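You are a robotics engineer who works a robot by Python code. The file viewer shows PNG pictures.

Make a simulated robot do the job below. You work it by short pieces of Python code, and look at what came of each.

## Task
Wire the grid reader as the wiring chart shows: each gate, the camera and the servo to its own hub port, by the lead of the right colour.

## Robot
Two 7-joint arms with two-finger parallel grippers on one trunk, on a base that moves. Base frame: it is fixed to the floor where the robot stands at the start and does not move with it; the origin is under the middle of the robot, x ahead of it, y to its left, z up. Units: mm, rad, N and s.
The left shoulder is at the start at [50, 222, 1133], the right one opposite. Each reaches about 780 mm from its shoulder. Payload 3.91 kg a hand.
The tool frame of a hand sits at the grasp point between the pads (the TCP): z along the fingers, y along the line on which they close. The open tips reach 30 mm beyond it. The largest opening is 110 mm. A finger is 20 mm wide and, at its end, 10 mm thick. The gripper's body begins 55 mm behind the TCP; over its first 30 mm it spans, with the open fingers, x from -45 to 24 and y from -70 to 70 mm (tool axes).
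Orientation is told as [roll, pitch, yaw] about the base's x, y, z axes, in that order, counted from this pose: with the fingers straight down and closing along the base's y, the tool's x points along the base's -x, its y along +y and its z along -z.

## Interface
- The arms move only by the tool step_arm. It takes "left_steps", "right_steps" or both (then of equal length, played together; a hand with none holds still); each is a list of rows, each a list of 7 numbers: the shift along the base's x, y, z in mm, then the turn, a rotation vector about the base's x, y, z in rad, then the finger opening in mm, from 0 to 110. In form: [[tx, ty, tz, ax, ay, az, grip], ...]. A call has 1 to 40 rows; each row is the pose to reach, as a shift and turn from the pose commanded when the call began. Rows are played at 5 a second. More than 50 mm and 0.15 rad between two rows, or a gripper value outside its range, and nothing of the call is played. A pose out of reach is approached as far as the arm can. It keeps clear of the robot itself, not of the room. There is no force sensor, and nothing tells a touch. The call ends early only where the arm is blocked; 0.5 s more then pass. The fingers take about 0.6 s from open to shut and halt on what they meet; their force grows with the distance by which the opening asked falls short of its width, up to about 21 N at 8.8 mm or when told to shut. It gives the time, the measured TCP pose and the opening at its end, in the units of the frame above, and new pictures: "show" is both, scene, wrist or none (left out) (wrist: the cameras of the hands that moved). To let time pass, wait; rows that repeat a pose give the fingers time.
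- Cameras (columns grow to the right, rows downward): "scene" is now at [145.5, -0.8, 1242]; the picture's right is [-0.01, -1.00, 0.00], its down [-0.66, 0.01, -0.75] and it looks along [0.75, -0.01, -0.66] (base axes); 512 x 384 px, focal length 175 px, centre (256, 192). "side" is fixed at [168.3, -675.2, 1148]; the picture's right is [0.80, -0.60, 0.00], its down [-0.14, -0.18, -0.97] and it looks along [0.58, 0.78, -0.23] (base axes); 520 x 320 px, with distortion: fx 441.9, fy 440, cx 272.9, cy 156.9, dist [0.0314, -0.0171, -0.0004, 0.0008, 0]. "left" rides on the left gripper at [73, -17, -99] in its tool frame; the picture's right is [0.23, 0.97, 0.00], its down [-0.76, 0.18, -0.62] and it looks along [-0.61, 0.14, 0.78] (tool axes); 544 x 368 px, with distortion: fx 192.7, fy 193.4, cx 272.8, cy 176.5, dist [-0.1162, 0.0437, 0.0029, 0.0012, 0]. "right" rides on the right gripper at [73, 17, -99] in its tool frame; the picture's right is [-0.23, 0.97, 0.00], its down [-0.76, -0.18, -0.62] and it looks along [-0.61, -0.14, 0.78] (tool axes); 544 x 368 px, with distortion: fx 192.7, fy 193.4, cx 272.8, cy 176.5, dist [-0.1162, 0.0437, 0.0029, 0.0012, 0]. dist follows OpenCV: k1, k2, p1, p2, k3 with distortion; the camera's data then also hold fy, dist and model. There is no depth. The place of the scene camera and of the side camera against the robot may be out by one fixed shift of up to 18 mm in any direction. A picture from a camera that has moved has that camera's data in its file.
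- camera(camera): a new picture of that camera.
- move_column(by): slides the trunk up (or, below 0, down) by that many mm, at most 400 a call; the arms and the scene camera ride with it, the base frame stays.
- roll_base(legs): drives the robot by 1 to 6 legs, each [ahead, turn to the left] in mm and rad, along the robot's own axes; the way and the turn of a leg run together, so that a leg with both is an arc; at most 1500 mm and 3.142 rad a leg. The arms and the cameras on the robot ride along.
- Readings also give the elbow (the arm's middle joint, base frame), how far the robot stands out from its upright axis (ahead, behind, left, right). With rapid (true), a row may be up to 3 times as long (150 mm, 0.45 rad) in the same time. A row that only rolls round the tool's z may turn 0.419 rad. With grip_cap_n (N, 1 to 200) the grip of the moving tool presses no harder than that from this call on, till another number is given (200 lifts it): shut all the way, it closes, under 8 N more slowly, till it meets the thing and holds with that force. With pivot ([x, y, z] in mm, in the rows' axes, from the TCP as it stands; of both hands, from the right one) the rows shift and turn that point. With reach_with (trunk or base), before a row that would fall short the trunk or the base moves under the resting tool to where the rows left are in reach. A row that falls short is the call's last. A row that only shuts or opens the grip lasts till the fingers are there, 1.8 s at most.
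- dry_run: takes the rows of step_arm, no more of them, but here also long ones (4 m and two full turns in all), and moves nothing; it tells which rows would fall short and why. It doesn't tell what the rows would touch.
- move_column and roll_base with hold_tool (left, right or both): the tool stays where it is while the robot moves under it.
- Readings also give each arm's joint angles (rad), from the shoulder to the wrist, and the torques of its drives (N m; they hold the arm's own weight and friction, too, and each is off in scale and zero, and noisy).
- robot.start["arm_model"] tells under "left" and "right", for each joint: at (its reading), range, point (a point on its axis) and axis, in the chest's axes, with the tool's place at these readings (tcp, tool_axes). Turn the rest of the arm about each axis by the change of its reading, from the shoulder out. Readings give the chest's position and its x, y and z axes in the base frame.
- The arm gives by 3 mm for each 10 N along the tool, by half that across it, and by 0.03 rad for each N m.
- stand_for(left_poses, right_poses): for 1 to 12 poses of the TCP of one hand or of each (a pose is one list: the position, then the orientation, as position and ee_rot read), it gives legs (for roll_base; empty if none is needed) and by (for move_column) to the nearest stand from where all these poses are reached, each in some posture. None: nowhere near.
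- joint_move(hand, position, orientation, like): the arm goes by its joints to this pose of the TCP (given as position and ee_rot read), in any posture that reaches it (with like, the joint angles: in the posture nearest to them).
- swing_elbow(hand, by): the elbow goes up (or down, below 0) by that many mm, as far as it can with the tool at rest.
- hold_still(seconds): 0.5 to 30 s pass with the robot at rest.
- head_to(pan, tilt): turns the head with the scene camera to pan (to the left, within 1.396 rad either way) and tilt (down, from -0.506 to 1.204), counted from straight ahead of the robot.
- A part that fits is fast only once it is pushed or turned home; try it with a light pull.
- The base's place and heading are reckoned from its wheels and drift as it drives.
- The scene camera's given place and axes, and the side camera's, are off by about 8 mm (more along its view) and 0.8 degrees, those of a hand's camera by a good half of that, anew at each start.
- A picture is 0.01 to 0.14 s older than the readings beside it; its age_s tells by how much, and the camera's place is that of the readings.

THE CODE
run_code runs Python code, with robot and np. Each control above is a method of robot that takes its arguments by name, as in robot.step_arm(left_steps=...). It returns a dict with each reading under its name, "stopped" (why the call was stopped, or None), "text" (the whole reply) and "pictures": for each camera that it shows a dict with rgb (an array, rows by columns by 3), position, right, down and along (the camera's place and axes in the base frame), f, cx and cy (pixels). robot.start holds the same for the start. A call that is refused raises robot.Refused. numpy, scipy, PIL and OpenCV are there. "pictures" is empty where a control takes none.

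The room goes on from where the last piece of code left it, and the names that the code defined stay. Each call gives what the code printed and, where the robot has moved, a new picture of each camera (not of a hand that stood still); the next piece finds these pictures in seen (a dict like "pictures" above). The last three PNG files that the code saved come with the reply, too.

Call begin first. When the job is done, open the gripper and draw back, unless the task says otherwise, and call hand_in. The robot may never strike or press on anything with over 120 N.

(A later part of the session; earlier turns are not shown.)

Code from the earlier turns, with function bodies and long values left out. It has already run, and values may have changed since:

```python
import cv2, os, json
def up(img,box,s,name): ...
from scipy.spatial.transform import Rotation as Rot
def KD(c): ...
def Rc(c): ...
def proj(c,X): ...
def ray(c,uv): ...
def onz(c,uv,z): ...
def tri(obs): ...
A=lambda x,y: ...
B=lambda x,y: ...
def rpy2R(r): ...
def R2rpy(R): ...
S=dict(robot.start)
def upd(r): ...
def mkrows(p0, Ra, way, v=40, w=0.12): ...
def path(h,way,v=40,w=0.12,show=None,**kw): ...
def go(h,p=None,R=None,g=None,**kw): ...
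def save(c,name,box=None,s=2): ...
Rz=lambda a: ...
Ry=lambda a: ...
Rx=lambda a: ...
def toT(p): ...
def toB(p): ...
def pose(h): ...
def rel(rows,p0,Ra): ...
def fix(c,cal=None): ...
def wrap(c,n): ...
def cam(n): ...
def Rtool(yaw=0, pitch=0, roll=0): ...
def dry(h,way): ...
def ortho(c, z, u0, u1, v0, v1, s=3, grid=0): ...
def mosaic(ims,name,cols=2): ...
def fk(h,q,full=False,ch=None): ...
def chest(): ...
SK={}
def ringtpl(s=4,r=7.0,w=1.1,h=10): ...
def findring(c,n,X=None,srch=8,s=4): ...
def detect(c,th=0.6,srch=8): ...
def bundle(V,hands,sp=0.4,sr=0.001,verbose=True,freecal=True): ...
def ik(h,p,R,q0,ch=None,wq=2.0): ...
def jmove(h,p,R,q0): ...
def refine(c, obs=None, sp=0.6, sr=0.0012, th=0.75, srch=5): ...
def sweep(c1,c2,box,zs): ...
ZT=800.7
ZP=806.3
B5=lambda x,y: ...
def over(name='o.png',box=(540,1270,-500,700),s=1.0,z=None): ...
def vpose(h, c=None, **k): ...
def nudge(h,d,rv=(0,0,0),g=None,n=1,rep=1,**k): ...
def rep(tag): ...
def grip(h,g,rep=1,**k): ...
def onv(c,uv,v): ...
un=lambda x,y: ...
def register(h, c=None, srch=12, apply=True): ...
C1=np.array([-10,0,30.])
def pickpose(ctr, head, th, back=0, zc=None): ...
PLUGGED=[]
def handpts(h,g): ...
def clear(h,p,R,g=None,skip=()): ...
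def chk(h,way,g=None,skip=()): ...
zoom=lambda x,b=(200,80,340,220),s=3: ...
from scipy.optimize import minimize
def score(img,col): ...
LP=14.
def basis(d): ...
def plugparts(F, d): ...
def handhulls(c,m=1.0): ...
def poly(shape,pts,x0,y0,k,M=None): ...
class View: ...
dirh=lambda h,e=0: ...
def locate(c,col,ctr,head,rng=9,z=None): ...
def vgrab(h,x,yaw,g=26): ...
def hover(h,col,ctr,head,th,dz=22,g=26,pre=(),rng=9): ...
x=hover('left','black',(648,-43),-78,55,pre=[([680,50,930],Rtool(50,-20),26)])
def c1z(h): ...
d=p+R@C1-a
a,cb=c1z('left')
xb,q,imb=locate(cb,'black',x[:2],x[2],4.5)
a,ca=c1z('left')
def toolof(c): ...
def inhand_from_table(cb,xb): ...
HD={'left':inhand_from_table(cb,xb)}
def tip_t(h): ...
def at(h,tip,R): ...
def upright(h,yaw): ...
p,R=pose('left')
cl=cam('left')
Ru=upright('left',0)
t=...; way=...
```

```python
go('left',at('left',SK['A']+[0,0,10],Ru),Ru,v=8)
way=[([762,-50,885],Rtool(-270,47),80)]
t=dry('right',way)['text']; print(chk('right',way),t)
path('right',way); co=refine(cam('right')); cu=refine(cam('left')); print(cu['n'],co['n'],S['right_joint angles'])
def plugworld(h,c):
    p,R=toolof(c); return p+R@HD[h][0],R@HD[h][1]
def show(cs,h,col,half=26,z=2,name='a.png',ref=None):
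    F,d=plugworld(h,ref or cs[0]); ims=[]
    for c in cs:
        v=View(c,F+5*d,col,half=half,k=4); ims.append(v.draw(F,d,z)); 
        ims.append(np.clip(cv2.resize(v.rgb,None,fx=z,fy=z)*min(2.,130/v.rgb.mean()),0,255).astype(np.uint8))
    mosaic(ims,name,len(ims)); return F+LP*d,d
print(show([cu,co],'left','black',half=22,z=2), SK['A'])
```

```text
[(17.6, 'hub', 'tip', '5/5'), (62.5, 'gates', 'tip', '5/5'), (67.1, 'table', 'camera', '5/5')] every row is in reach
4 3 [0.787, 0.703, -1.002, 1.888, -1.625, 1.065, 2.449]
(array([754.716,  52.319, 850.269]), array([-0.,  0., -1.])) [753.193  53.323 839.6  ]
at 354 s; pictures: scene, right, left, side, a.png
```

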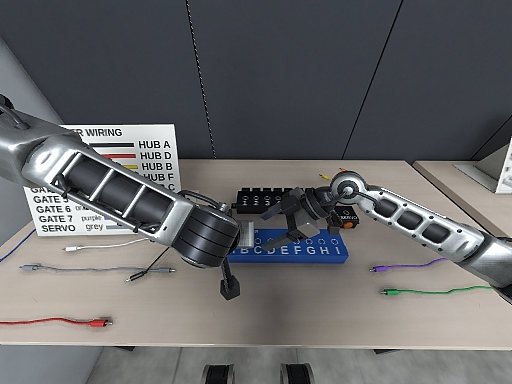

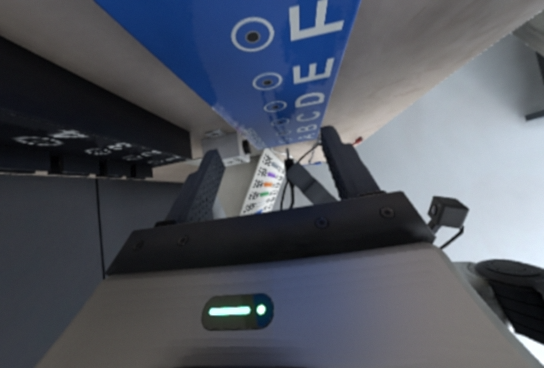

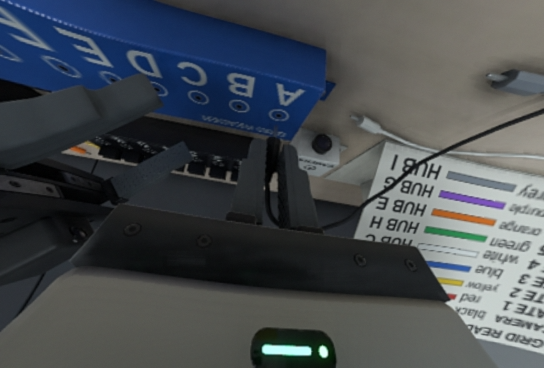

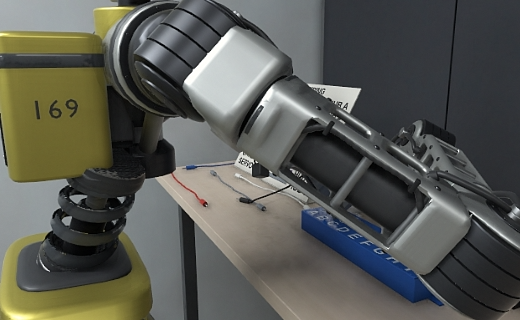

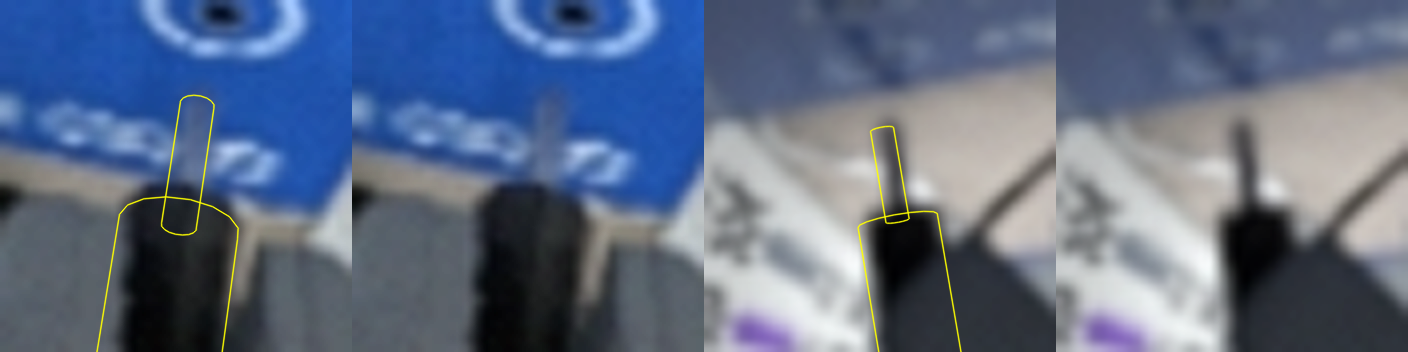

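```python
RB=5.5
p,R=toolof(cu); HD['left']=(HD['left'][0]+R.T@np.array([-0.7,0.3,-0.8]),HD['left'][1])
def tipnow(h,n,tag='',pr=True):
    c=refine(cam(h),srch=4); F,d=plugworld(h,c); e=F+LP*d-SK[n]
    if pr: print(tag,'tip-socket',e.round(1),'tilt',np.degrees(d[:2]).round(1),'n',c['n'],'gap',S[h+'_finger_gap'],'tq',np.round(S[h+'_joint torques'],1)[:6])
    return e,c
def align(h,n,z=3,tol=0.55,it=8,off=(0,0),pr=False):
    for i in range(it):
        e,c=tipnow(h,n,'al',pr); e=e-[off[0],off[1],0]
        if np.hypot(*e[:2])<tol and abs(e[2]-z)<1.5: break
        k=1 if np.hypot(*e[:2])>2 else 0.7
        nudge(h,[-e[0]*k,-e[1]*k,(z-e[2])*k])
    return e,c,i
e,c,i=align('left','A',pr=True)
nudge('left',[-e[0]*.5,-e[1]*.5,-7],n=2); e,c=tipnow('left','A','down')
show([c,refine(cam('right'))],'left','black',half=22,z=2)
```

```text
al tip-socket [ 0.8 -0.7  9.9] tilt [-0.  0.] n 4 gap 11.2 tq [ 9.6 -0.1  5.8  0.  -0.5 -0.2]
al tip-socket [-2.3  0.7  5. ] tilt [-0. -0.] n 5 gap 11.2 tq [ 9.1  0.   5.7 -0.1 -0.5 -0.1]
al tip-socket [ 1.1 -0.6  4.7] tilt [-0.  0.] n 5 gap 11.2 tq [ 9.3  0.3  5.8  0.3 -0.6 -0.1]
al tip-socket [ 1.8 -1.4  3. ] tilt [ 0.  -0.1] n 5 gap 11.2 tq [ 9.2 -0.2  5.7 -0.  -0.6 -0.2]
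al tip-socket [-1.6  0.6  2.7] tilt [-0.  -0.1] n 5 gap 11.2 tq [ 9.1  0.2  5.8  0.3 -0.6 -0.2]
al tip-socket [0.6 0.6 0. ] tilt [-0.   0.1] n 5 gap 11.2 tq [ 9.7  0.4  5.9 -0.2 -0.4 -0.1]
al tip-socket [ 0.1 -0.6  4.2] tilt [0. 0.] n 5 gap 11.2 tq [10.  -0.4  5.9 -0.1 -0.4 -0.3]
al tip-socket [-2.3 -0.1  4.1] tilt [-0.   0.1] n 5 gap 11.2 tq [ 9.2 -0.7  5.9  0.  -0.5 -0.2]
down tip-socket [ 0.2  0.5 -0.1] tilt [ 0.4 -0.2] n 5 gap 11.2 tq [ 7.4 -0.4  3.3 -0.8 -0.1  0.2]
at 360 s; pictures: scene, left, side, a.png
```

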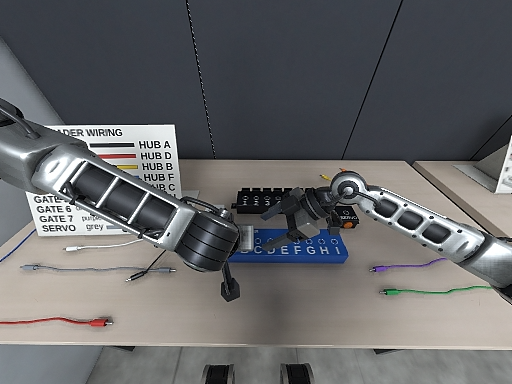

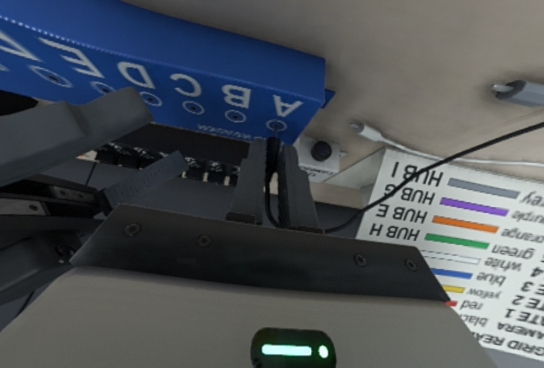

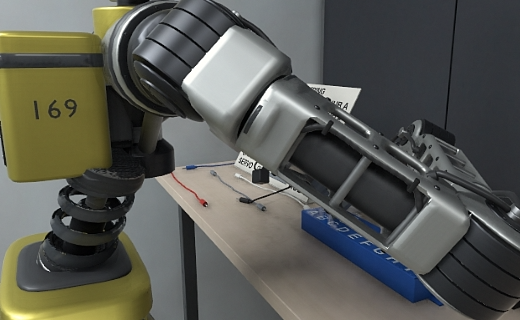

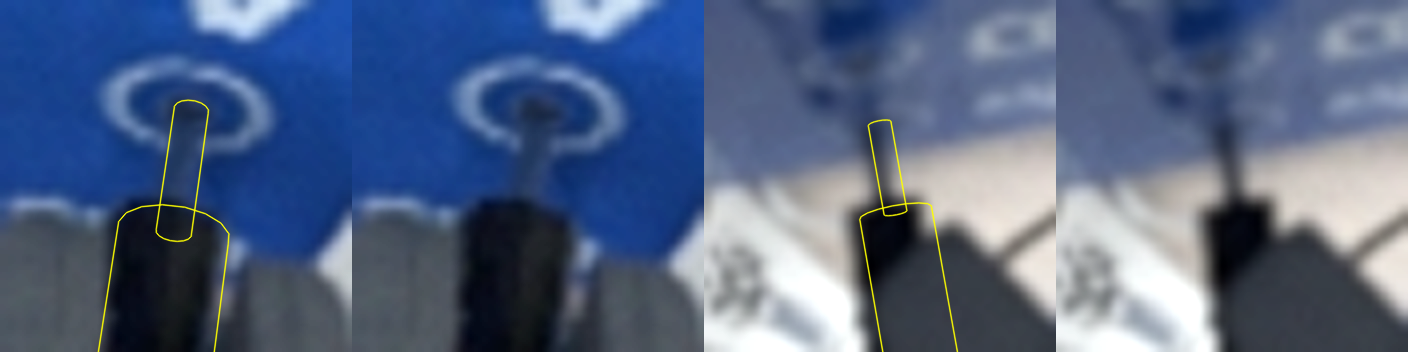

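```python
ims=[]
for d in ([-0.7,0.2,0.7],[-0.6,0.1,0],[-0.5,0,0],[-0.5,0,0]):
    nudge('left',d); e,c=tipnow('left','A',str(d)); F,dd=plugworld('left',c)
    v=View(c,F+8*dd,'black',half=18,k=4); ims.append(np.clip(cv2.resize(v.rgb,None,fx=2,fy=2)*1.8,0,255).astype(np.uint8))
    if e[2]<-1.2: break
mosaic(ims,'a.png',4)
```

```text
[-0.7, 0.2, 0.7] tip-socket [ 0.2  0.5 -0.2] tilt [ 0.4 -0.2] n 5 gap 11.2 tq [ 7.8  0.5  3.3 -0.5 -0.1  0.3]
[-0.6, 0.1, 0] tip-socket [-0.6 -0.5 -3.9] tilt [ 0.2 -0.3] n 5 gap 11.2 tq [ 9.3  0.9  5.1 -0.8 -0.2 -0.4]
at 360 s; pictures: scene, side, a.png
```

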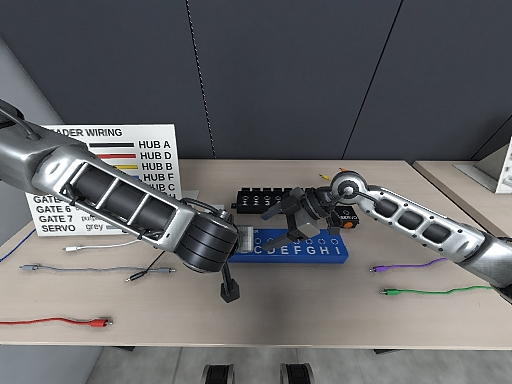

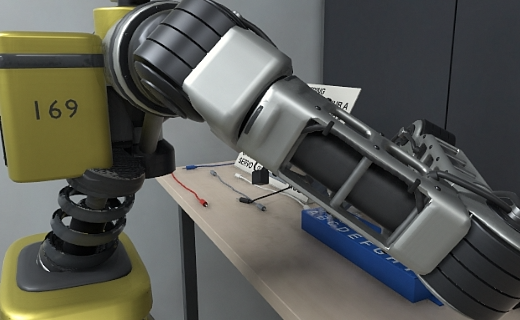

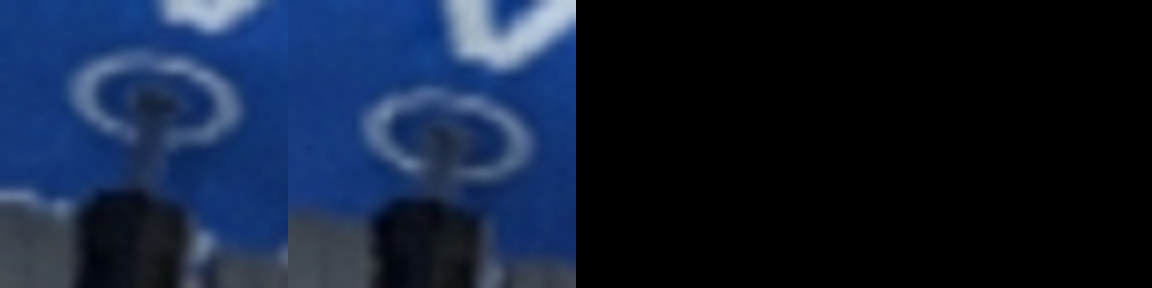

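```python
TQ0={'left':np.array([9.4,0,5.8,0.05,-0.52,-0.18,0.1])}
def force(h):
    p,R,pts,ax=fk(h,S[h+'_joint angles'],True); X=p+R@tip_t(h) if h in HD else p
    J=np.cross(ax,X-pts)/1000; w=1/np.array([.4,.4,.3,.3,.1,.1,.1])
    dt=np.array(S[h+'_joint torques'])-TQ0[h]
    return np.linalg.lstsq(J*w[:,None],-dt*w,rcond=None)[0]   # force of the world on the hand
for k in range(6):
    nudge('left',[0,0,-3 if k<3 else -2]); e,c=tipnow('left','A','',False); f=force('left'); print(e.round(1),f.round(1),S['left_finger_gap'])
    if f[2]>14: break
show([c,refine(cam('right'))],'left','black',half=22,z=2)
```

```text
[ 0.3 -1.  -6.9] [-2.7 -1.5  4.7] 11.2
[-1.1  0.2 -6.3] [-2.9 -1.7  7.5] 11.2
[ 0.1  0.1 -9. ] [-2.7 -1.1 10.3] 11.2
[  0.5  -0.5 -10. ] [-3.4 -0.4 10.6] 11.2
[ -0.2   1.  -12.3] [-3.1 -0.7 10.1] 11.2
[  0.3   0.1 -12. ] [-4.1 -0.1 15.7] 11.2
at 363 s; pictures: scene, left, side, a.png
```

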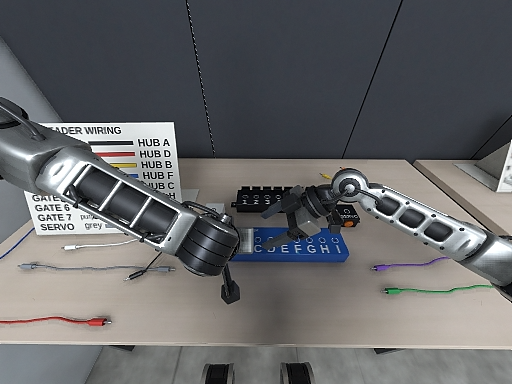

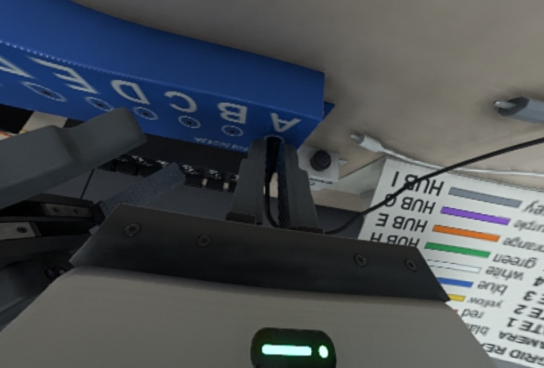

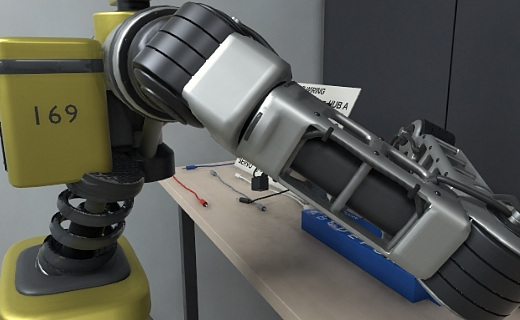

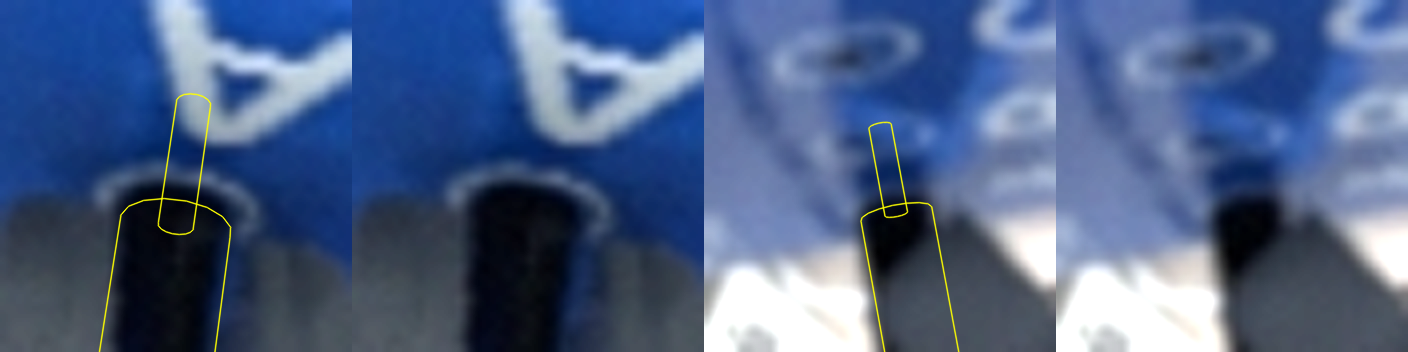

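```python
def st(h,n,tag=''):
    e,c=tipnow(h,n,'',False); f=force(h); print(tag,e.round(1),'F',f.round(1),S[h+'_finger_gap']); return e,f,c
for k in range(2):
    nudge('left',[0,0,-2]); e,f,c=st('left','A','push')
cpush=c
for d in (4,3,2,1,1):
    nudge('left',[0,0,d]); e,f,c=st('left','A','back')
    if f[2]<-3: break
show([cpush,c],'left','black',half=22,z=2)
```

```text
push [ -0.7  -0.8 -13.4] F [-4.3  0.6 19.8] 11.2
push [  0.1   0.7 -12.2] F [-7.1  2.2 25.8] 11.3
back [  0.3  -0.3 -12.1] F [-2.1  0.2 14.5] 11.2
back [  0.4   0.3 -13.3] F [-1.5 -1.3  8.7] 11.2
back [ -0.3   0.1 -12.8] F [-0.4 -1.8  3.5] 11.2
back [  0.   -0.1 -12.7] F [-0.4 -2.4  1.2] 11.2
back [ -0.1  -0.  -12.6] F [-0.2 -2.7 -1. ] 11.2
at 366 s; pictures: scene, side, a.png
```

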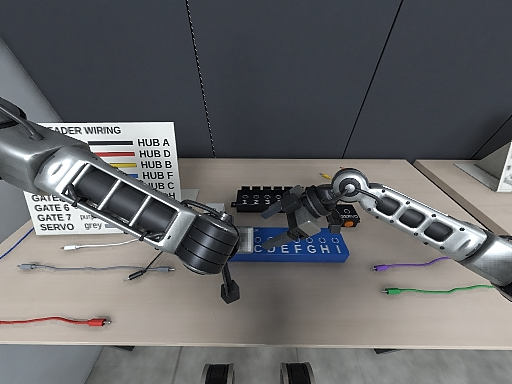

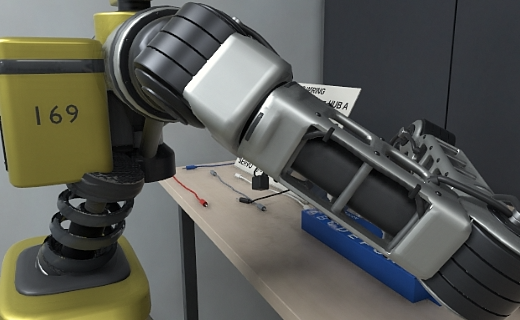

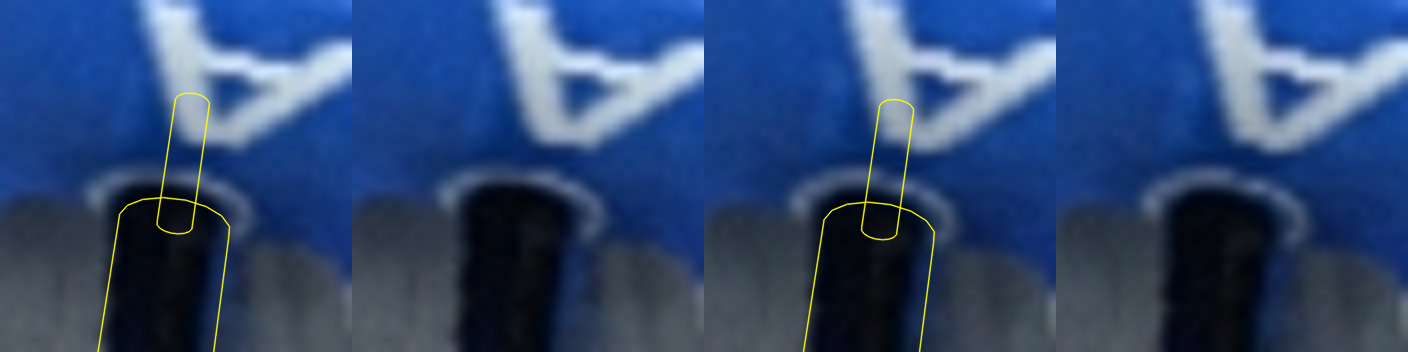

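```python
nudge('left',[0,0,1.5]); e,f,c=st('left','A','pull')
nudge('left',[0,0,-2]); e,f,c=st('left','A','rest')
grip('left',22); PLUGGED.append('A'); HD.pop('left')
p,R=pose('left'); z=R[:,2]
go('left',p-25*z+[-10,0,0],R,v=10); cA=refine(cam('left'))
go('left',p-25*z+[-70,0,10],R,v=20); cA2=refine(cam('left'))
co=refine(cam('right'))
def seatview(cs,n,col,name='a.png',half=26,z=2):
    ims=[]
    for c in cs:
        F=SK[n].copy(); d=np.array([0,0,-1.]); v=View(c,F-12*d,col,half=half,k=4,maskhand=False); ims.append(v.draw(F,d,z))
    mosaic(ims,name,len(ims))
seatview([cA,cA2,co],'A','black')
```

```text
pull [ -0.   -0.  -14.7] F [ 0.6 -3.1 -5.4] 11.2
rest [ -0.2  -0.4 -13.8] F [ 1.4 -3.  -0.9] 11.2
at 370 s; pictures: scene, left, side, a.png
```

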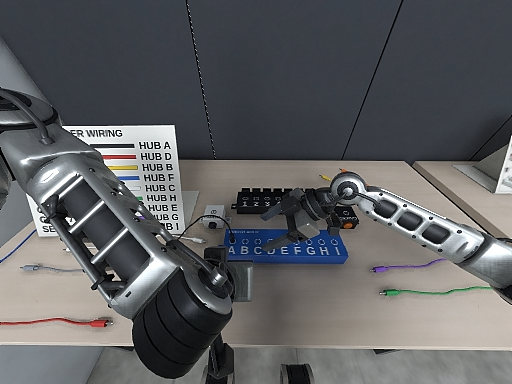

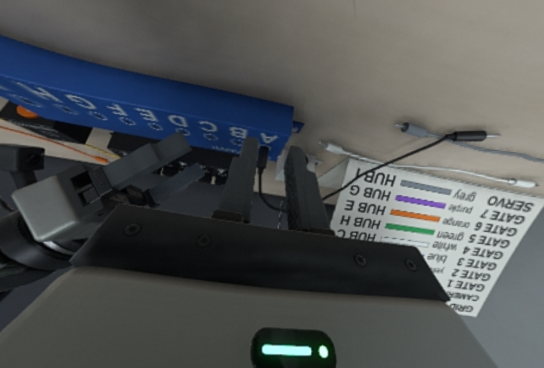

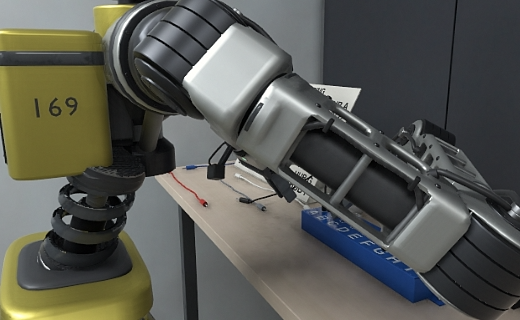

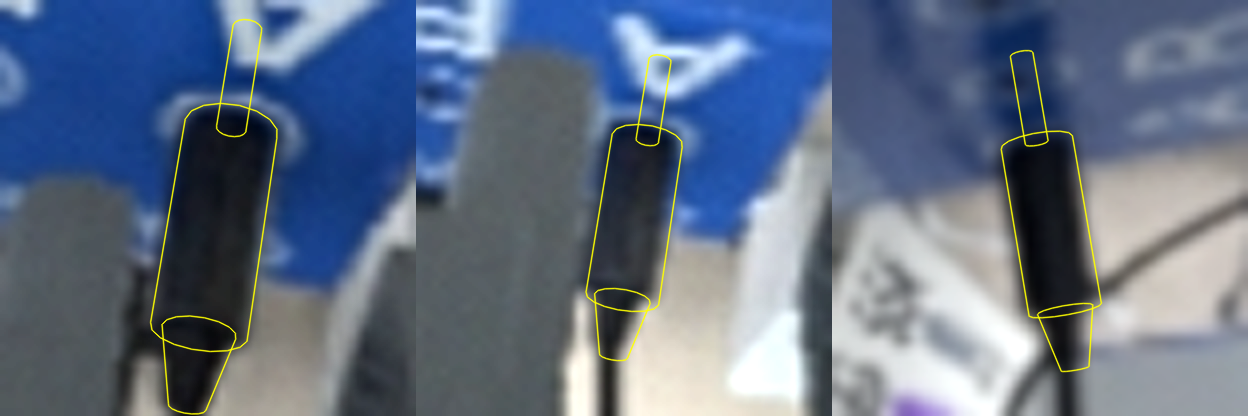

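```python
go('right',[720,-150,960],Rtool(-200,0)); go('right',[700,-150,960],Rtool(-110,-10),26); print(S['right_joint angles'])
way=[([630,120,930],Rtool(0,20),70),([615,280,885],Rtool(0,5),70)]
t=dry('left',way)['text']; print(chk('left',way),t)
path('left',way); print(S['left_joint angles']); cs1=cam('left')
mosaic([ortho(cs1,ZP,600,720,180,380,4,10)],'a.png',1)
```

```text
[1.286, 0.883, -1.234, 2.271, -1.655, 1.6, 0.127]
[(61.4, 'hub', 'tip', '1/17'), (77.4, 'plugA', 'tip', '1/17'), (83.4, 'table', 'finger', '17/17')] left hand would fall short: row 1, 2 (row 1: joint 4 at its end (1 is at the shoulder); short by 74.0 mm and 0.262 rad; the last pose is in reach with the trunk moved by 50.0 mm; with reach_with the robot looks for a place from which the rows are in reach)
off target left [  36.638 -226.268   21.6  ] 0.515
time: 377.5
left_position: [653.0, -48.5, 906.6]
left_ee_rot: [0.003, -0.602, -0.169]
left_finger_gap: 69.9
left_joint angles: [1.642, 0.298, -2.014, 2.506, 0.799, -1.66, 2.283]
left_joint torques: [8.92, 0.39, 4.67, 0.79, -0.54, -0.2, 0.12]
left_elbow: [737.0, 165.4, 1153.6]
left hand out of reach, approached as far as the arm can: row 1 (row 1: joint 4 at its end (1 is at the shoulder); short by 24.0 mm and 0.087 rad)
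right_position: [667.8, -256.4, 960.8]
right_ee_rot: [-0.004, 0.174, -2.078]
right_finger_gap: 26.7
right_joint angles: [1.288, 0.881, -1.234, 2.271, -1.655, 1.6, 0.129]
right_
[1.642, 0.298, -2.014, 2.506, 0.799, -1.66, 2.283]
at 377 s; pictures: scene, right, left, side, a.png
```

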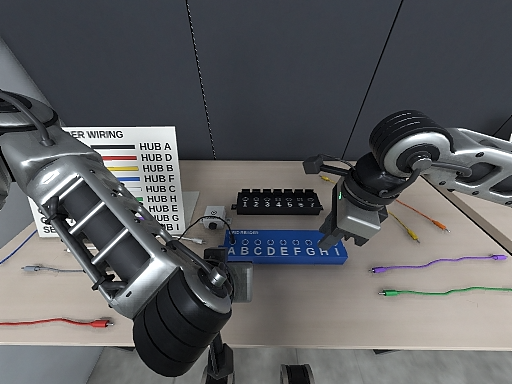

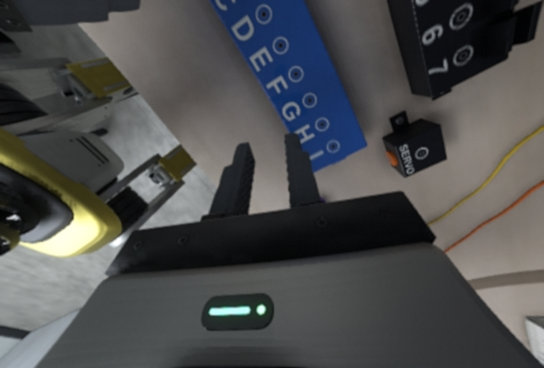

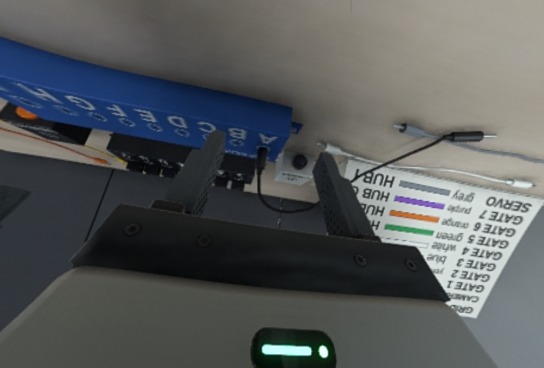

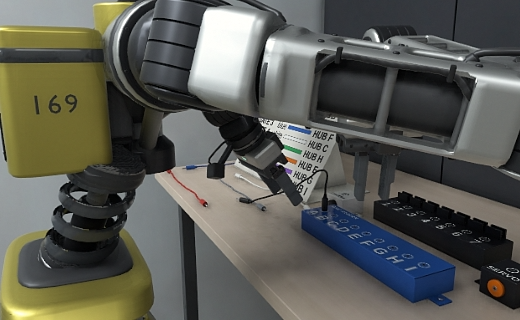

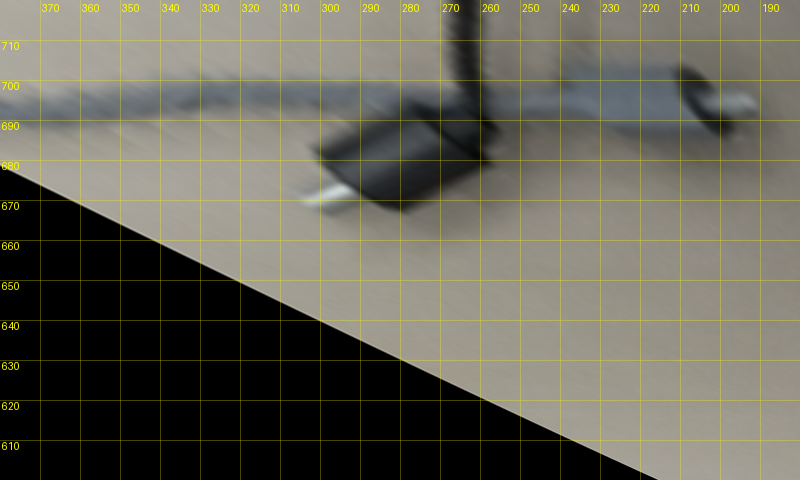

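```python
def safe(h,way,minc=2,skip=(),quiet=False,**kw):
    t=dry(h,way)['text']; k=chk(h,way,skip=skip)
    if not t.startswith('every') or k[0][0]<minc:
        raise RuntimeError(f'not moved: {k} {t[:330]}')
    path(h,way,**kw)
    if not quiet: print(h,np.round(S[h+'_joint angles'],2),'elbow z',S[h+'_elbow'][2],k[0])
safe('left',[([670,50,910],Rtool(0,0),26),([650,250,895],Rtool(0,0),26),([630,480,895],Rtool(0,0),26)],v=30)
p,R=pickpose((680,279),105,50)
safe('right',[([640,0,930],Rtool(-90,-35),26),(p+[-25,0,70],R,40)],v=30)
c=cam('right'); x,q,im=locate(c,'black',(680,279),110); print(x,q)
mosaic([ortho(c,ZP,630,730,200,360,3.8,10),im],'a.png',2)
```

```text
left [ 1.68  1.86 -1.81  1.99  1.48 -1.46  0.14] elbow z 1120.3 (48.5, 'hub', 'tip', '8/37')
right [ 1.03 -0.18 -1.4   1.42 -1.83  0.91 -0.42] elbow z 985.4 (53.1, 'plugA', 'body', '20/29')
[669.325 283.221 102.903] 0.82
at 386 s; pictures: scene, right, left, side, a.png
```

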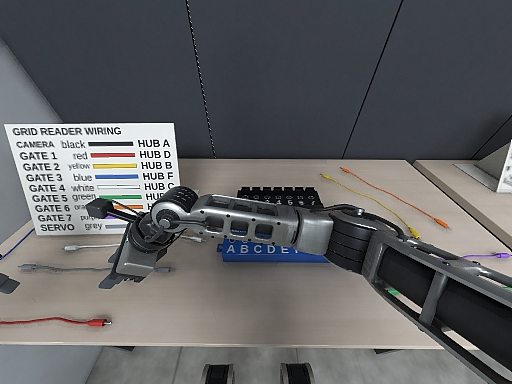

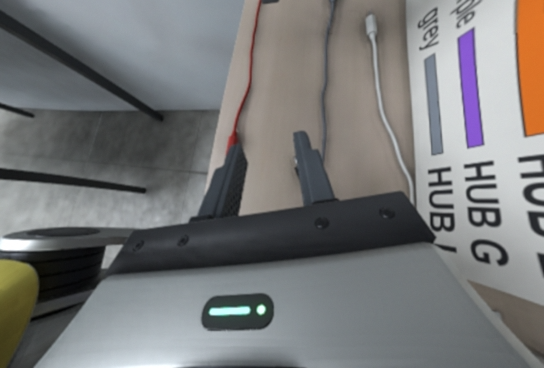

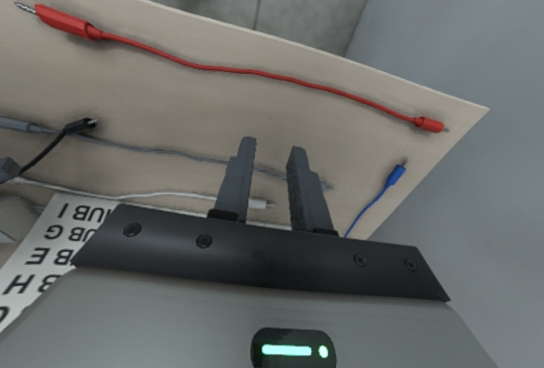

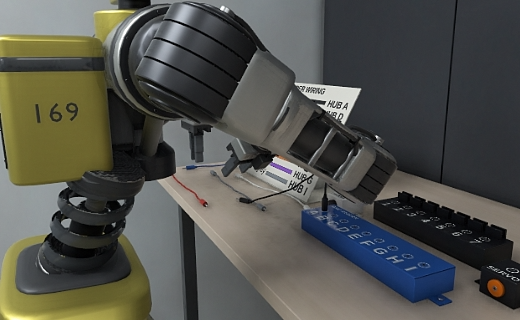

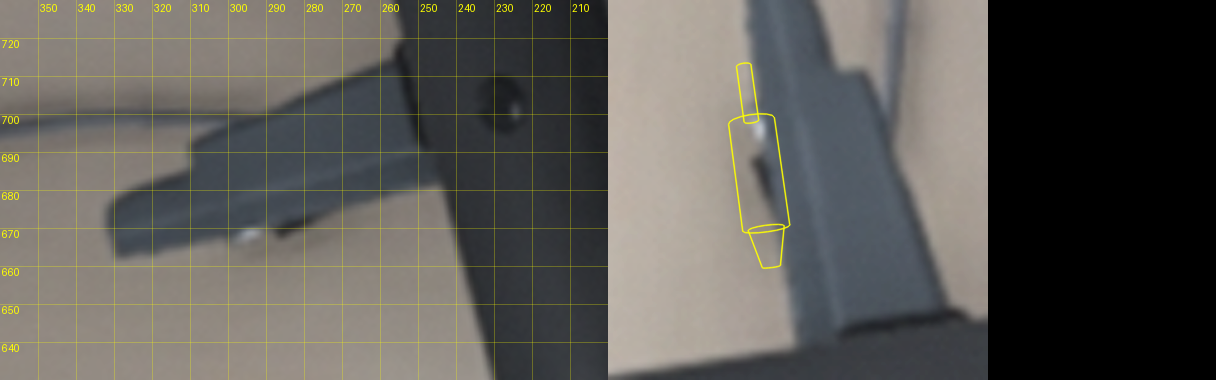

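```python
def fit3d(cs,col,ctr,head,el=0,rng=6):
    X=np.array([ctr[0],ctr[1],ZP+2]); vs=[View(c,X,col,half=int(193/np.linalg.norm(X-c['position'])*(34+rng))+2,k=3) for c in cs]
    def Fd(x):
        d=dirh(x[2],x[3]); s,cs_=abs(d[2]),np.hypot(*d[:2])
        low=max(13*s+RB*cs_,(27*s+1.5) if d[2]<0 else 0)
        return np.array([x[0],x[1],ZP-RB+low])+13*d,d
    f=lambda x:-sum(v.ncc(*Fd(x)) for v in vs)
    G=[(ctr[0]+a,ctr[1]+b,head,e) for a in np.arange(-rng,rng+.1,4) for b in np.arange(-rng,rng+.1,4) for e in(el,el-12)]
    x=np.array(min(G,key=f))
    for s in(1,.3):
        x=minimize(f,x,method='Nelder-Mead',options=dict(initial_simplex=x+np.r_[np.zeros((1,4)),np.diag([3,3,10,-8])*s],xatol=.05,fatol=1e-4)).x
    F,d=Fd(x); return x,F,d,[round(v.ncc(F,d),2) for v in vs],[v.draw(F,d,z=300/v.sh[0]) for v in vs]
p,R=pickpose((674,275),108,50)
safe('right',[(p+[0,0,55],R,60)]); c=cam('right'); cl=cam('left')
x,F,d,q,ims=fit3d([c,cl,cs1],'black',(674,275),110); print(x,F,d,q)
mosaic([ortho(c,ZP,635,715,220,340,3.75,10)[:, :450]]+ims,'a.png',4)
```

```text
right [ 1.02 -0.19 -1.37  1.29 -1.71  0.93 -0.63] elbow z 987.7 (50.2, 'chart1', 'body', '2/2')
[680.932 277.982 119.299  -0.012] [674.57  289.319 806.3  ] [-0.489  0.872 -0.   ] [0.83, 0.69, 0.83]
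at 386 s; pictures: scene, right, side, a.png
```

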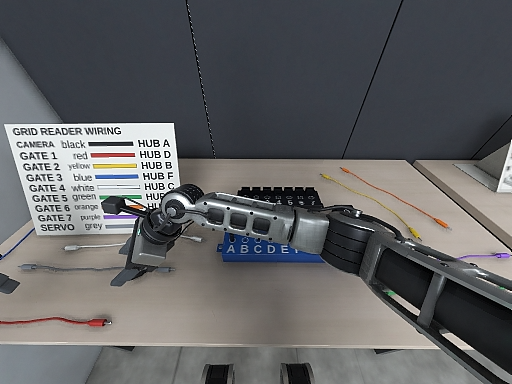

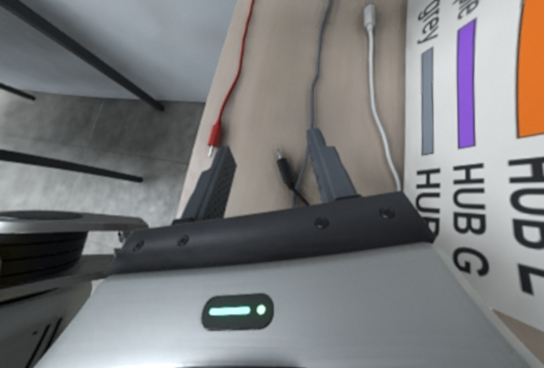

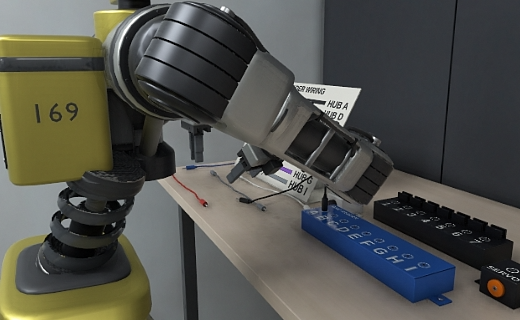

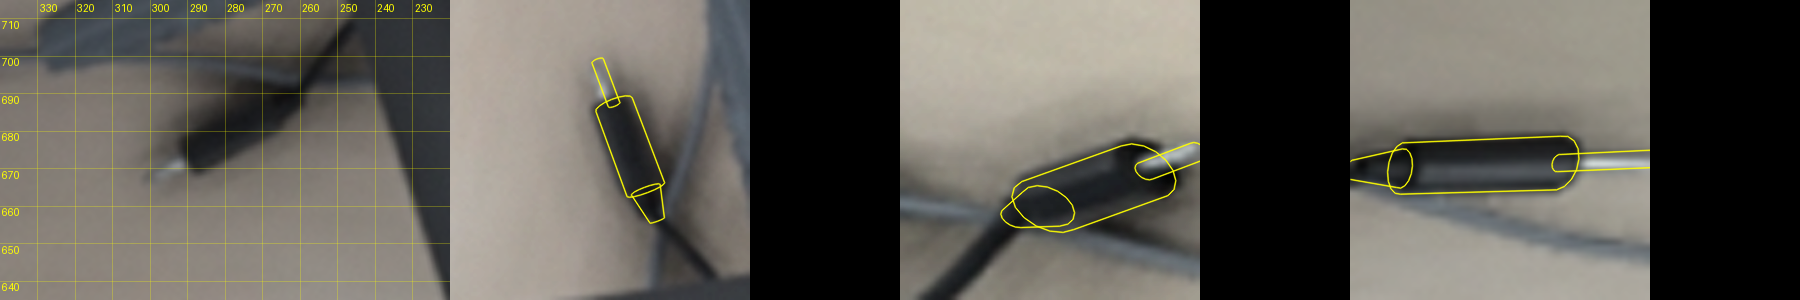

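```python
p,R=pickpose((679,326),90,42,zc=ZT+0.2)
safe('right',[(p+[0,0,40],R,0),(p+[0,0,8],R,0)],v=15,quiet=True); go('right',p,R,v=4); print(pose('right')[0]-p)
for g in(20,40,60,85): grip('right',g)
p,R=pickpose((679,278),110,50)
go('right',pose('right')[0]+[0,0,25],v=10)
safe('right',[(p+[0,0,35],R,40)]); c=cam('right')
x,q,im=locate(c,'black',(681,278),118); print(x,q)
mosaic([ortho(c,ZP,640,740,220,340,3.8,10),im],'a.png',2)
```

```text
off target right [-0.424  0.267 20.314] 0.009
time: 388.0
left_position: [701.2, 377.9, 895.8]
left_ee_rot: [0.003, -0.004, -0.158]
left_finger_gap: 25.5
left_joint angles: [1.677, 1.855, -1.806, 1.99, 1.484, -1.457, 0.141]
left_joint torques: [2.57, -0.92, 6.42, -0.1, 0.02, 0.07, 0.14]
left_elbow: [419.8, 442.4, 1121.3]
right_position: [721.3, 203.7, 858.2]
right_ee_rot: [-0.006, 0.726, -1.733]
right_finger_gap: 0.0
right_joint angles: [1.107, -0.4, -1.557, 1.126, -1.995, 0.834, -0.063]
right_joint torques: [11.4, -4.09, 7.8, 2.95, 0.03, -0.63, 0.05]
right_elbow: [623.9, -199.7, 1010.2]
right hand out of reach, approached as far as the a
[ 0.703 -1.677  1.914]
right [ 1.09 -0.2  -1.5   1.2  -1.51  0.83 -0.76] elbow z 999.0 (35.9, 'chart1', 'body', '4/4')
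[682.283 278.44  120.234] 0.77
at 395 s; pictures: scene, right, side, a.png
```

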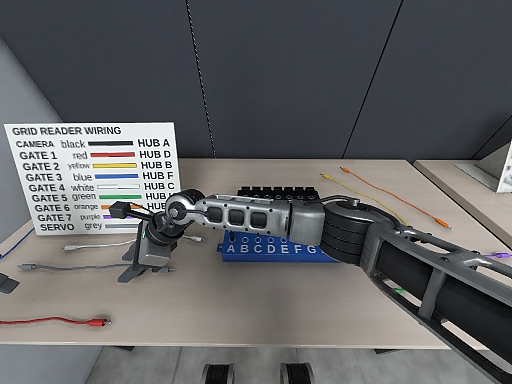

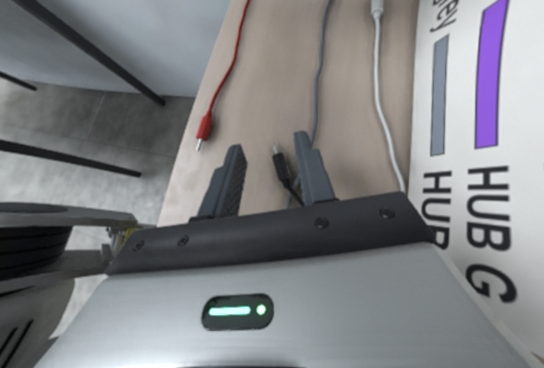

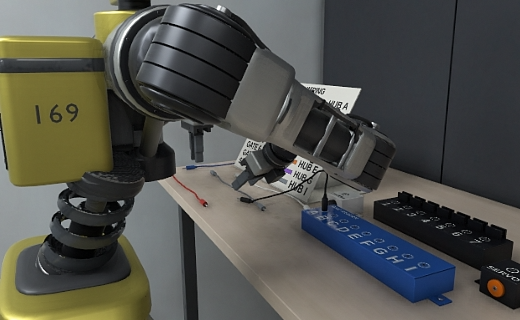

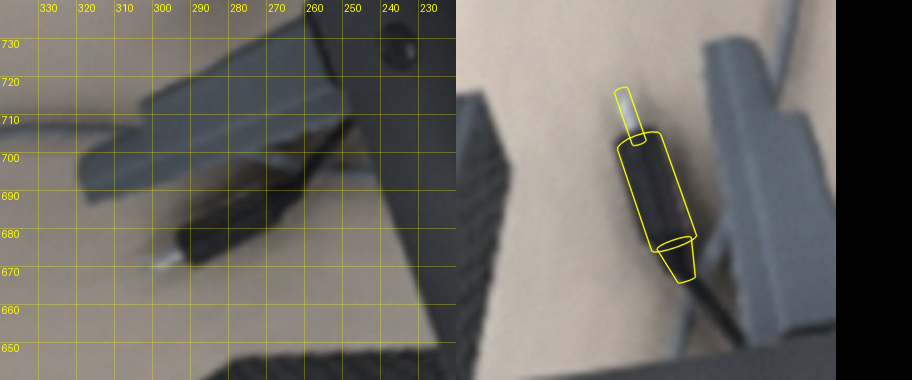

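```python
def touchdown(h,p,R,press=1.0,g=None):
    go(h,p+[0,0,5],R,g,v=8)
    go(h,p+[0,0,-press],R,g,v=3); e=pose(h)[0]-p
    if e[2]>0.3: nudge(h,[0,0,-1.5]); e=pose(h)[0]-p
    return e
p,R=pickpose((688,320),100,52,zc=ZT-0.7)
safe('right',[(p+[0,0,30],R,0),(p+[0,0,8],R,0)],v=15); print(touchdown('right',p,R))
for g in(20,40,60,85): grip('right',g)
go('right',pose('right')[0]+[0,0,25],v=10)
p,R=pickpose((682,278),112,50)
safe('right',[(p+[0,0,30],R,70)]); c=cam('right')
x,q,im=locate(c,'black',(681,278),118); print(x,q)
mosaic([ortho(c,ZP,640,740,220,340,3.8,10),im],'a.png',2)
```

```text
right [ 1.04 -0.32 -1.56  1.04 -1.62  0.66 -0.6 ] elbow z 989.4 (24.5, 'chart0', 'body', '5/5')
[ 1.103 -1.541  0.45 ]
off target right [-2.878 -0.367 -1.6  ] 0.01
time: 401.0
left_position: [700.4, 376.9, 897.1]
left_ee_rot: [0.005, -0.005, -0.158]
left_finger_gap: 25.5
left_joint angles: [1.676, 1.855, -1.806, 1.99, 1.484, -1.456, 0.141]
left_joint torques: [2.59, -1.22, 6.62, 0.07, 0.0, 0.07, 0.15]
left_elbow: [419.8, 442.4, 1121.3]
right_position: [732.9, 189.2, 849.1]
right_ee_rot: [-0.005, 0.908, -1.558]
right_finger_gap: 84.9
right_joint angles: [1.065, -0.305, -1.553, 1.077, -1.63, 0.665, -0.578]
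right_joint torques: [12.52, -4.15, 7.31, 3.04, 0.32, -0.72, 0.08]
right_elbow: [624.4, -228.9, 999.6]
right joints allow a turn about the tool's z of: 
right [ 1.09 -0.22 -1.49  1.14 -1.47  0.86 -0.84] elbow z 1000.5 (26.9, 'chart0', 'body', '1/3')
[688.02  279.701 119.406] 0.86
at 402 s; pictures: scene, right, side, a.png
```

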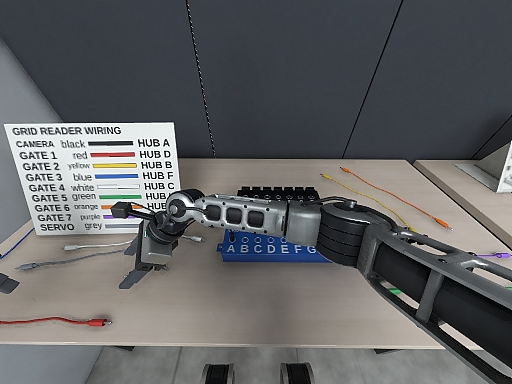

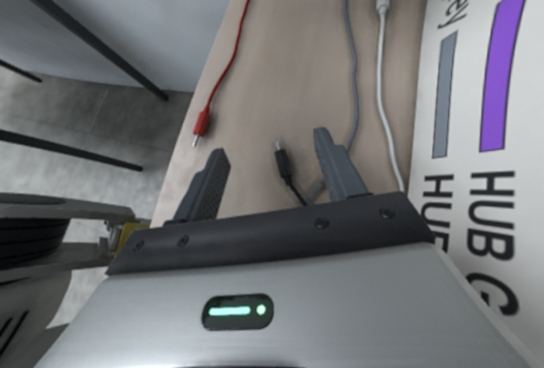

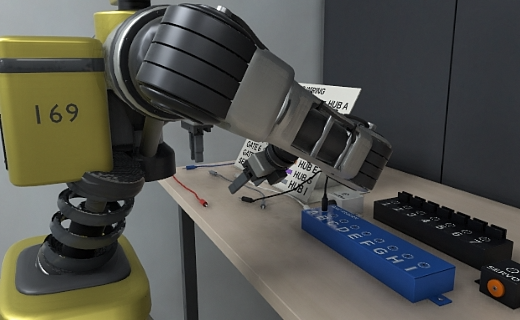

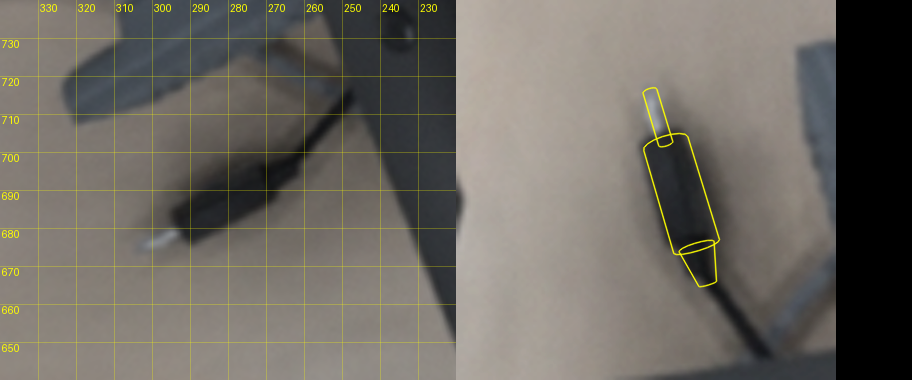

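```python
COL={}
def take(h,col,x,th,hd=None,back=3.0,g=24):
    hd=x[2] if hd is None else hd
    p,R=pickpose(x[:2],hd,th,back=back,zc=ZT-0.7)
    safe(h,[(p+[0,0,22],R,g),(p+[0,0,14],R,g)],v=12,minc=1)
    k=clear(h,p,R,g); print(k)
    if k[0][0]<1: raise RuntimeError('too close')
    c=refine(cam(h)); x2,q,im=locate(c,col,x[:2],x[2],4.5); pv,Rv=toolof(c); print('again',x2,q,c['n'])
    if q>0.55 and np.hypot(*(x2[:2]-x[:2]))<9 and abs(x2[2]-x[2])<15:
        p,R=pickpose(x2[:2],hd,th,back=back,zc=ZT-0.7); x=x2; p[:2]+=(c['tcp']-pv)[:2]
    print('down',touchdown(h,p,R,g=g))
    cb=refine(cam(h)); pv,Rv=toolof(cb); z1=(pv+Rv@C1)[2]
    if abs(z1-799.8)<1.6: cb['position']=cb['position']+[0,0,0.6*(799.8-z1)]
    xb,q,imb=locate(cb,col,x[:2],x[2],4.5); print('C1 z',round(z1,1),xb,q)
    grip(h,0); ca=cam(h); print('gap',S[h+'_finger_gap'])
    HD[h]=inhand_from_table(cb,xb); COL[h]=col
    p,R=pose(h); go(h,p+[0,0,25],R,v=10); cl=cam(h)
    F,d=plugworld(h,cl); v=View(cl,F-5*d,col,half=32,k=3)
    mosaic([imb,zoom(ca,(235,105,305,185),4.7),v.draw(F,d,380/v.sh[0])],'a.png',3); return cl
cl=take('right','black',x,50,hd=116,back=3.5)
```

```text
right [ 1.05 -0.26 -1.46  1.   -1.4   0.93 -1.03] elbow z 995.2 (9.4, 'chart0', 'body', '2/2')
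[(3.8, 'chart0', 'body'), (15.0, 'chart1', 'body2'), (18.6, 'table', 'finger')]
again [688.35  280.916 119.906] 0.85 0
down [ 1.85  -0.049 -0.444]
C1 z 799.6 [686.297 279.798 116.318] 0.64
gap 11.0
raw in hand [ 6.142 -3.985 38.978] [ 0.643 -0.003  0.766]
at 406 s; pictures: scene, right, side, a.png
```

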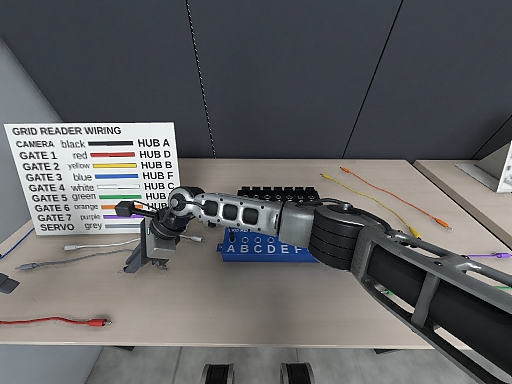

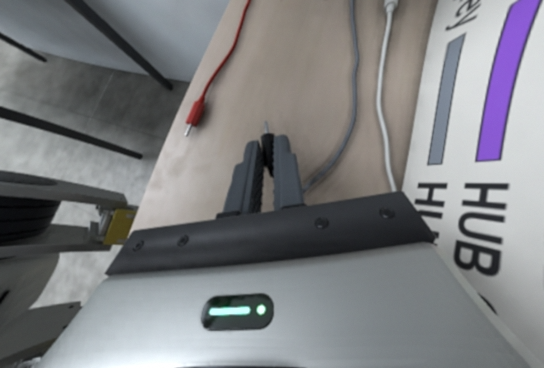

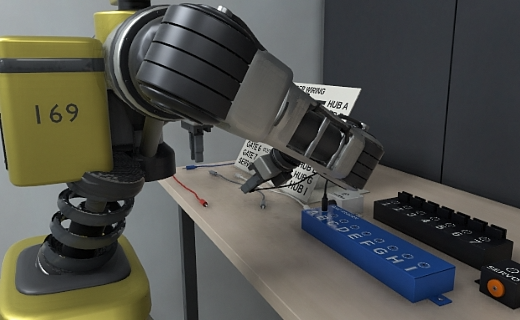

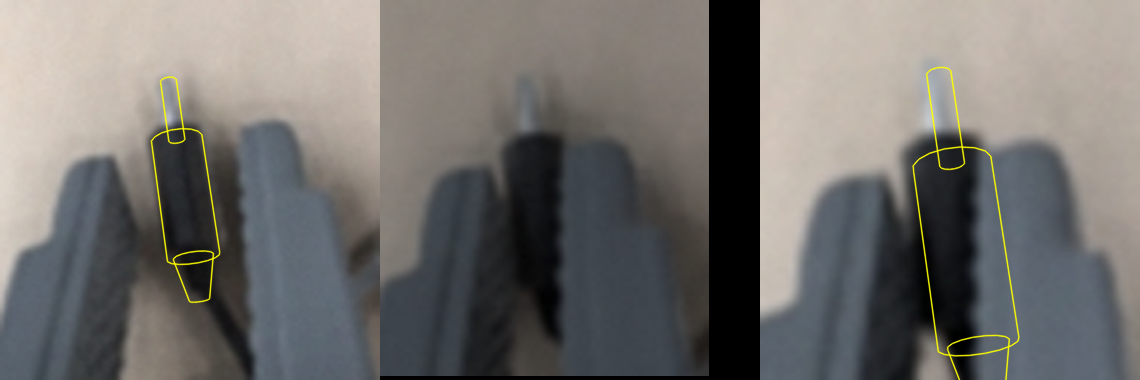

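```python
LP=13.2; YB={'left':0.3,'right':-0.7}
def inhand_refine(h,c,fixy=False):
    F0,d=HD[h]; n=np.array([d[2],0,-d[0]]); p,R=toolof(c); col=COL[h]
    F0=F0+0.6*n+1.5*d; F0[1]=YB[h]
    v=View(c,p+R@F0,col,half=22,k=4)
    yy,xx=np.mgrid[:v.sh[0],:v.sh[1]]; ctr=((proj(c,p+R@(F0-1*d))[0]-[v.x0,v.y0])+.5)*4
    pin=poly(v.sh,proj(c,plugparts(p+R@F0,R@d)[2]),v.x0,v.y0,4); pin=cv2.dilate(pin,np.ones((9,9),np.uint8))>0
    Wm=(np.hypot(xx-ctr[0],yy-ctr[1])<52)&v.ok&~pin
    f=lambda x:-v.ncc(p+R@(F0+x[0]*d+[0,x[1],0]),R@d,Wm=Wm)+0.002*x[1]**2+0.0005*x[0]**2
    o=minimize(f,[0,0],method='Nelder-Mead',options=dict(initial_simplex=[[0,0],[1.5,0],[0,.7]],xatol=.03,fatol=1e-4)); print('in hand refine',o.x,round(-o.fun,2))
    a=np.clip(o.x,[-2.5,-.6],[2.5,.6]) if -o.fun>.7 else np.zeros(2)
    HD[h]=(F0+a[0]*d+[0,a[1]*0.5,0],d)
inhand_refine('right',cl); print(HD['right'])
Ru=upright('right',-270); w=lambda tip,R:(at('right',tip,R),R)
way=[w([690,230,900],Rtool(-75,-30)),w([720,150,960],Rtool(-120,0)),w([770,90,975],Rtool(-200,10)),w([830,90,930],Rtool(-255,28)),w(SK['cam']+[0,0,40],Ru),w(SK['cam']+[0,0,15],Ru)]
safe('right',way,v=20,w=0.1)
c=refine(cam('right')); print(c['n'],c.get('d'),findring(c,'cam')); print(show([cl,],'right','black',name='b.png'),show([c],'right','black',half=30,z=1.6),SK['cam'])
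```

```text
in hand refine [-0.377  0.205] 0.98
(array([ 7.324, -0.598, 39.453]), array([0.643, 0.   , 0.766]))
Traceback (most recent call last):
  File "code64", line 17, in <module>
    safe('right',way,v=20,w=0.1)
    ~~~~^^^^^^^^^^^^^^^^^^^^^^^^
  File "code59", line 5, in safe
    raise RuntimeError(f'not moved: {k} {t[:330]}')
RuntimeError: not moved: [(20.4, 'chart1', 'body', '1/51'), (30.1, 'chart0', 'body', '1/51'), (33.7, 'cam', 'tip', '51/51')] right hand would fall short: row 4, 5, 6 (row 4: joint 7 at its end (1 is at the shoulder); short by 13.0 mm and 0.873 rad; another posture of the arm reaches the last pose; with reach_with the robot looks for a place from which the rows are in reach)
at 406 s; pictures: scene, side
```

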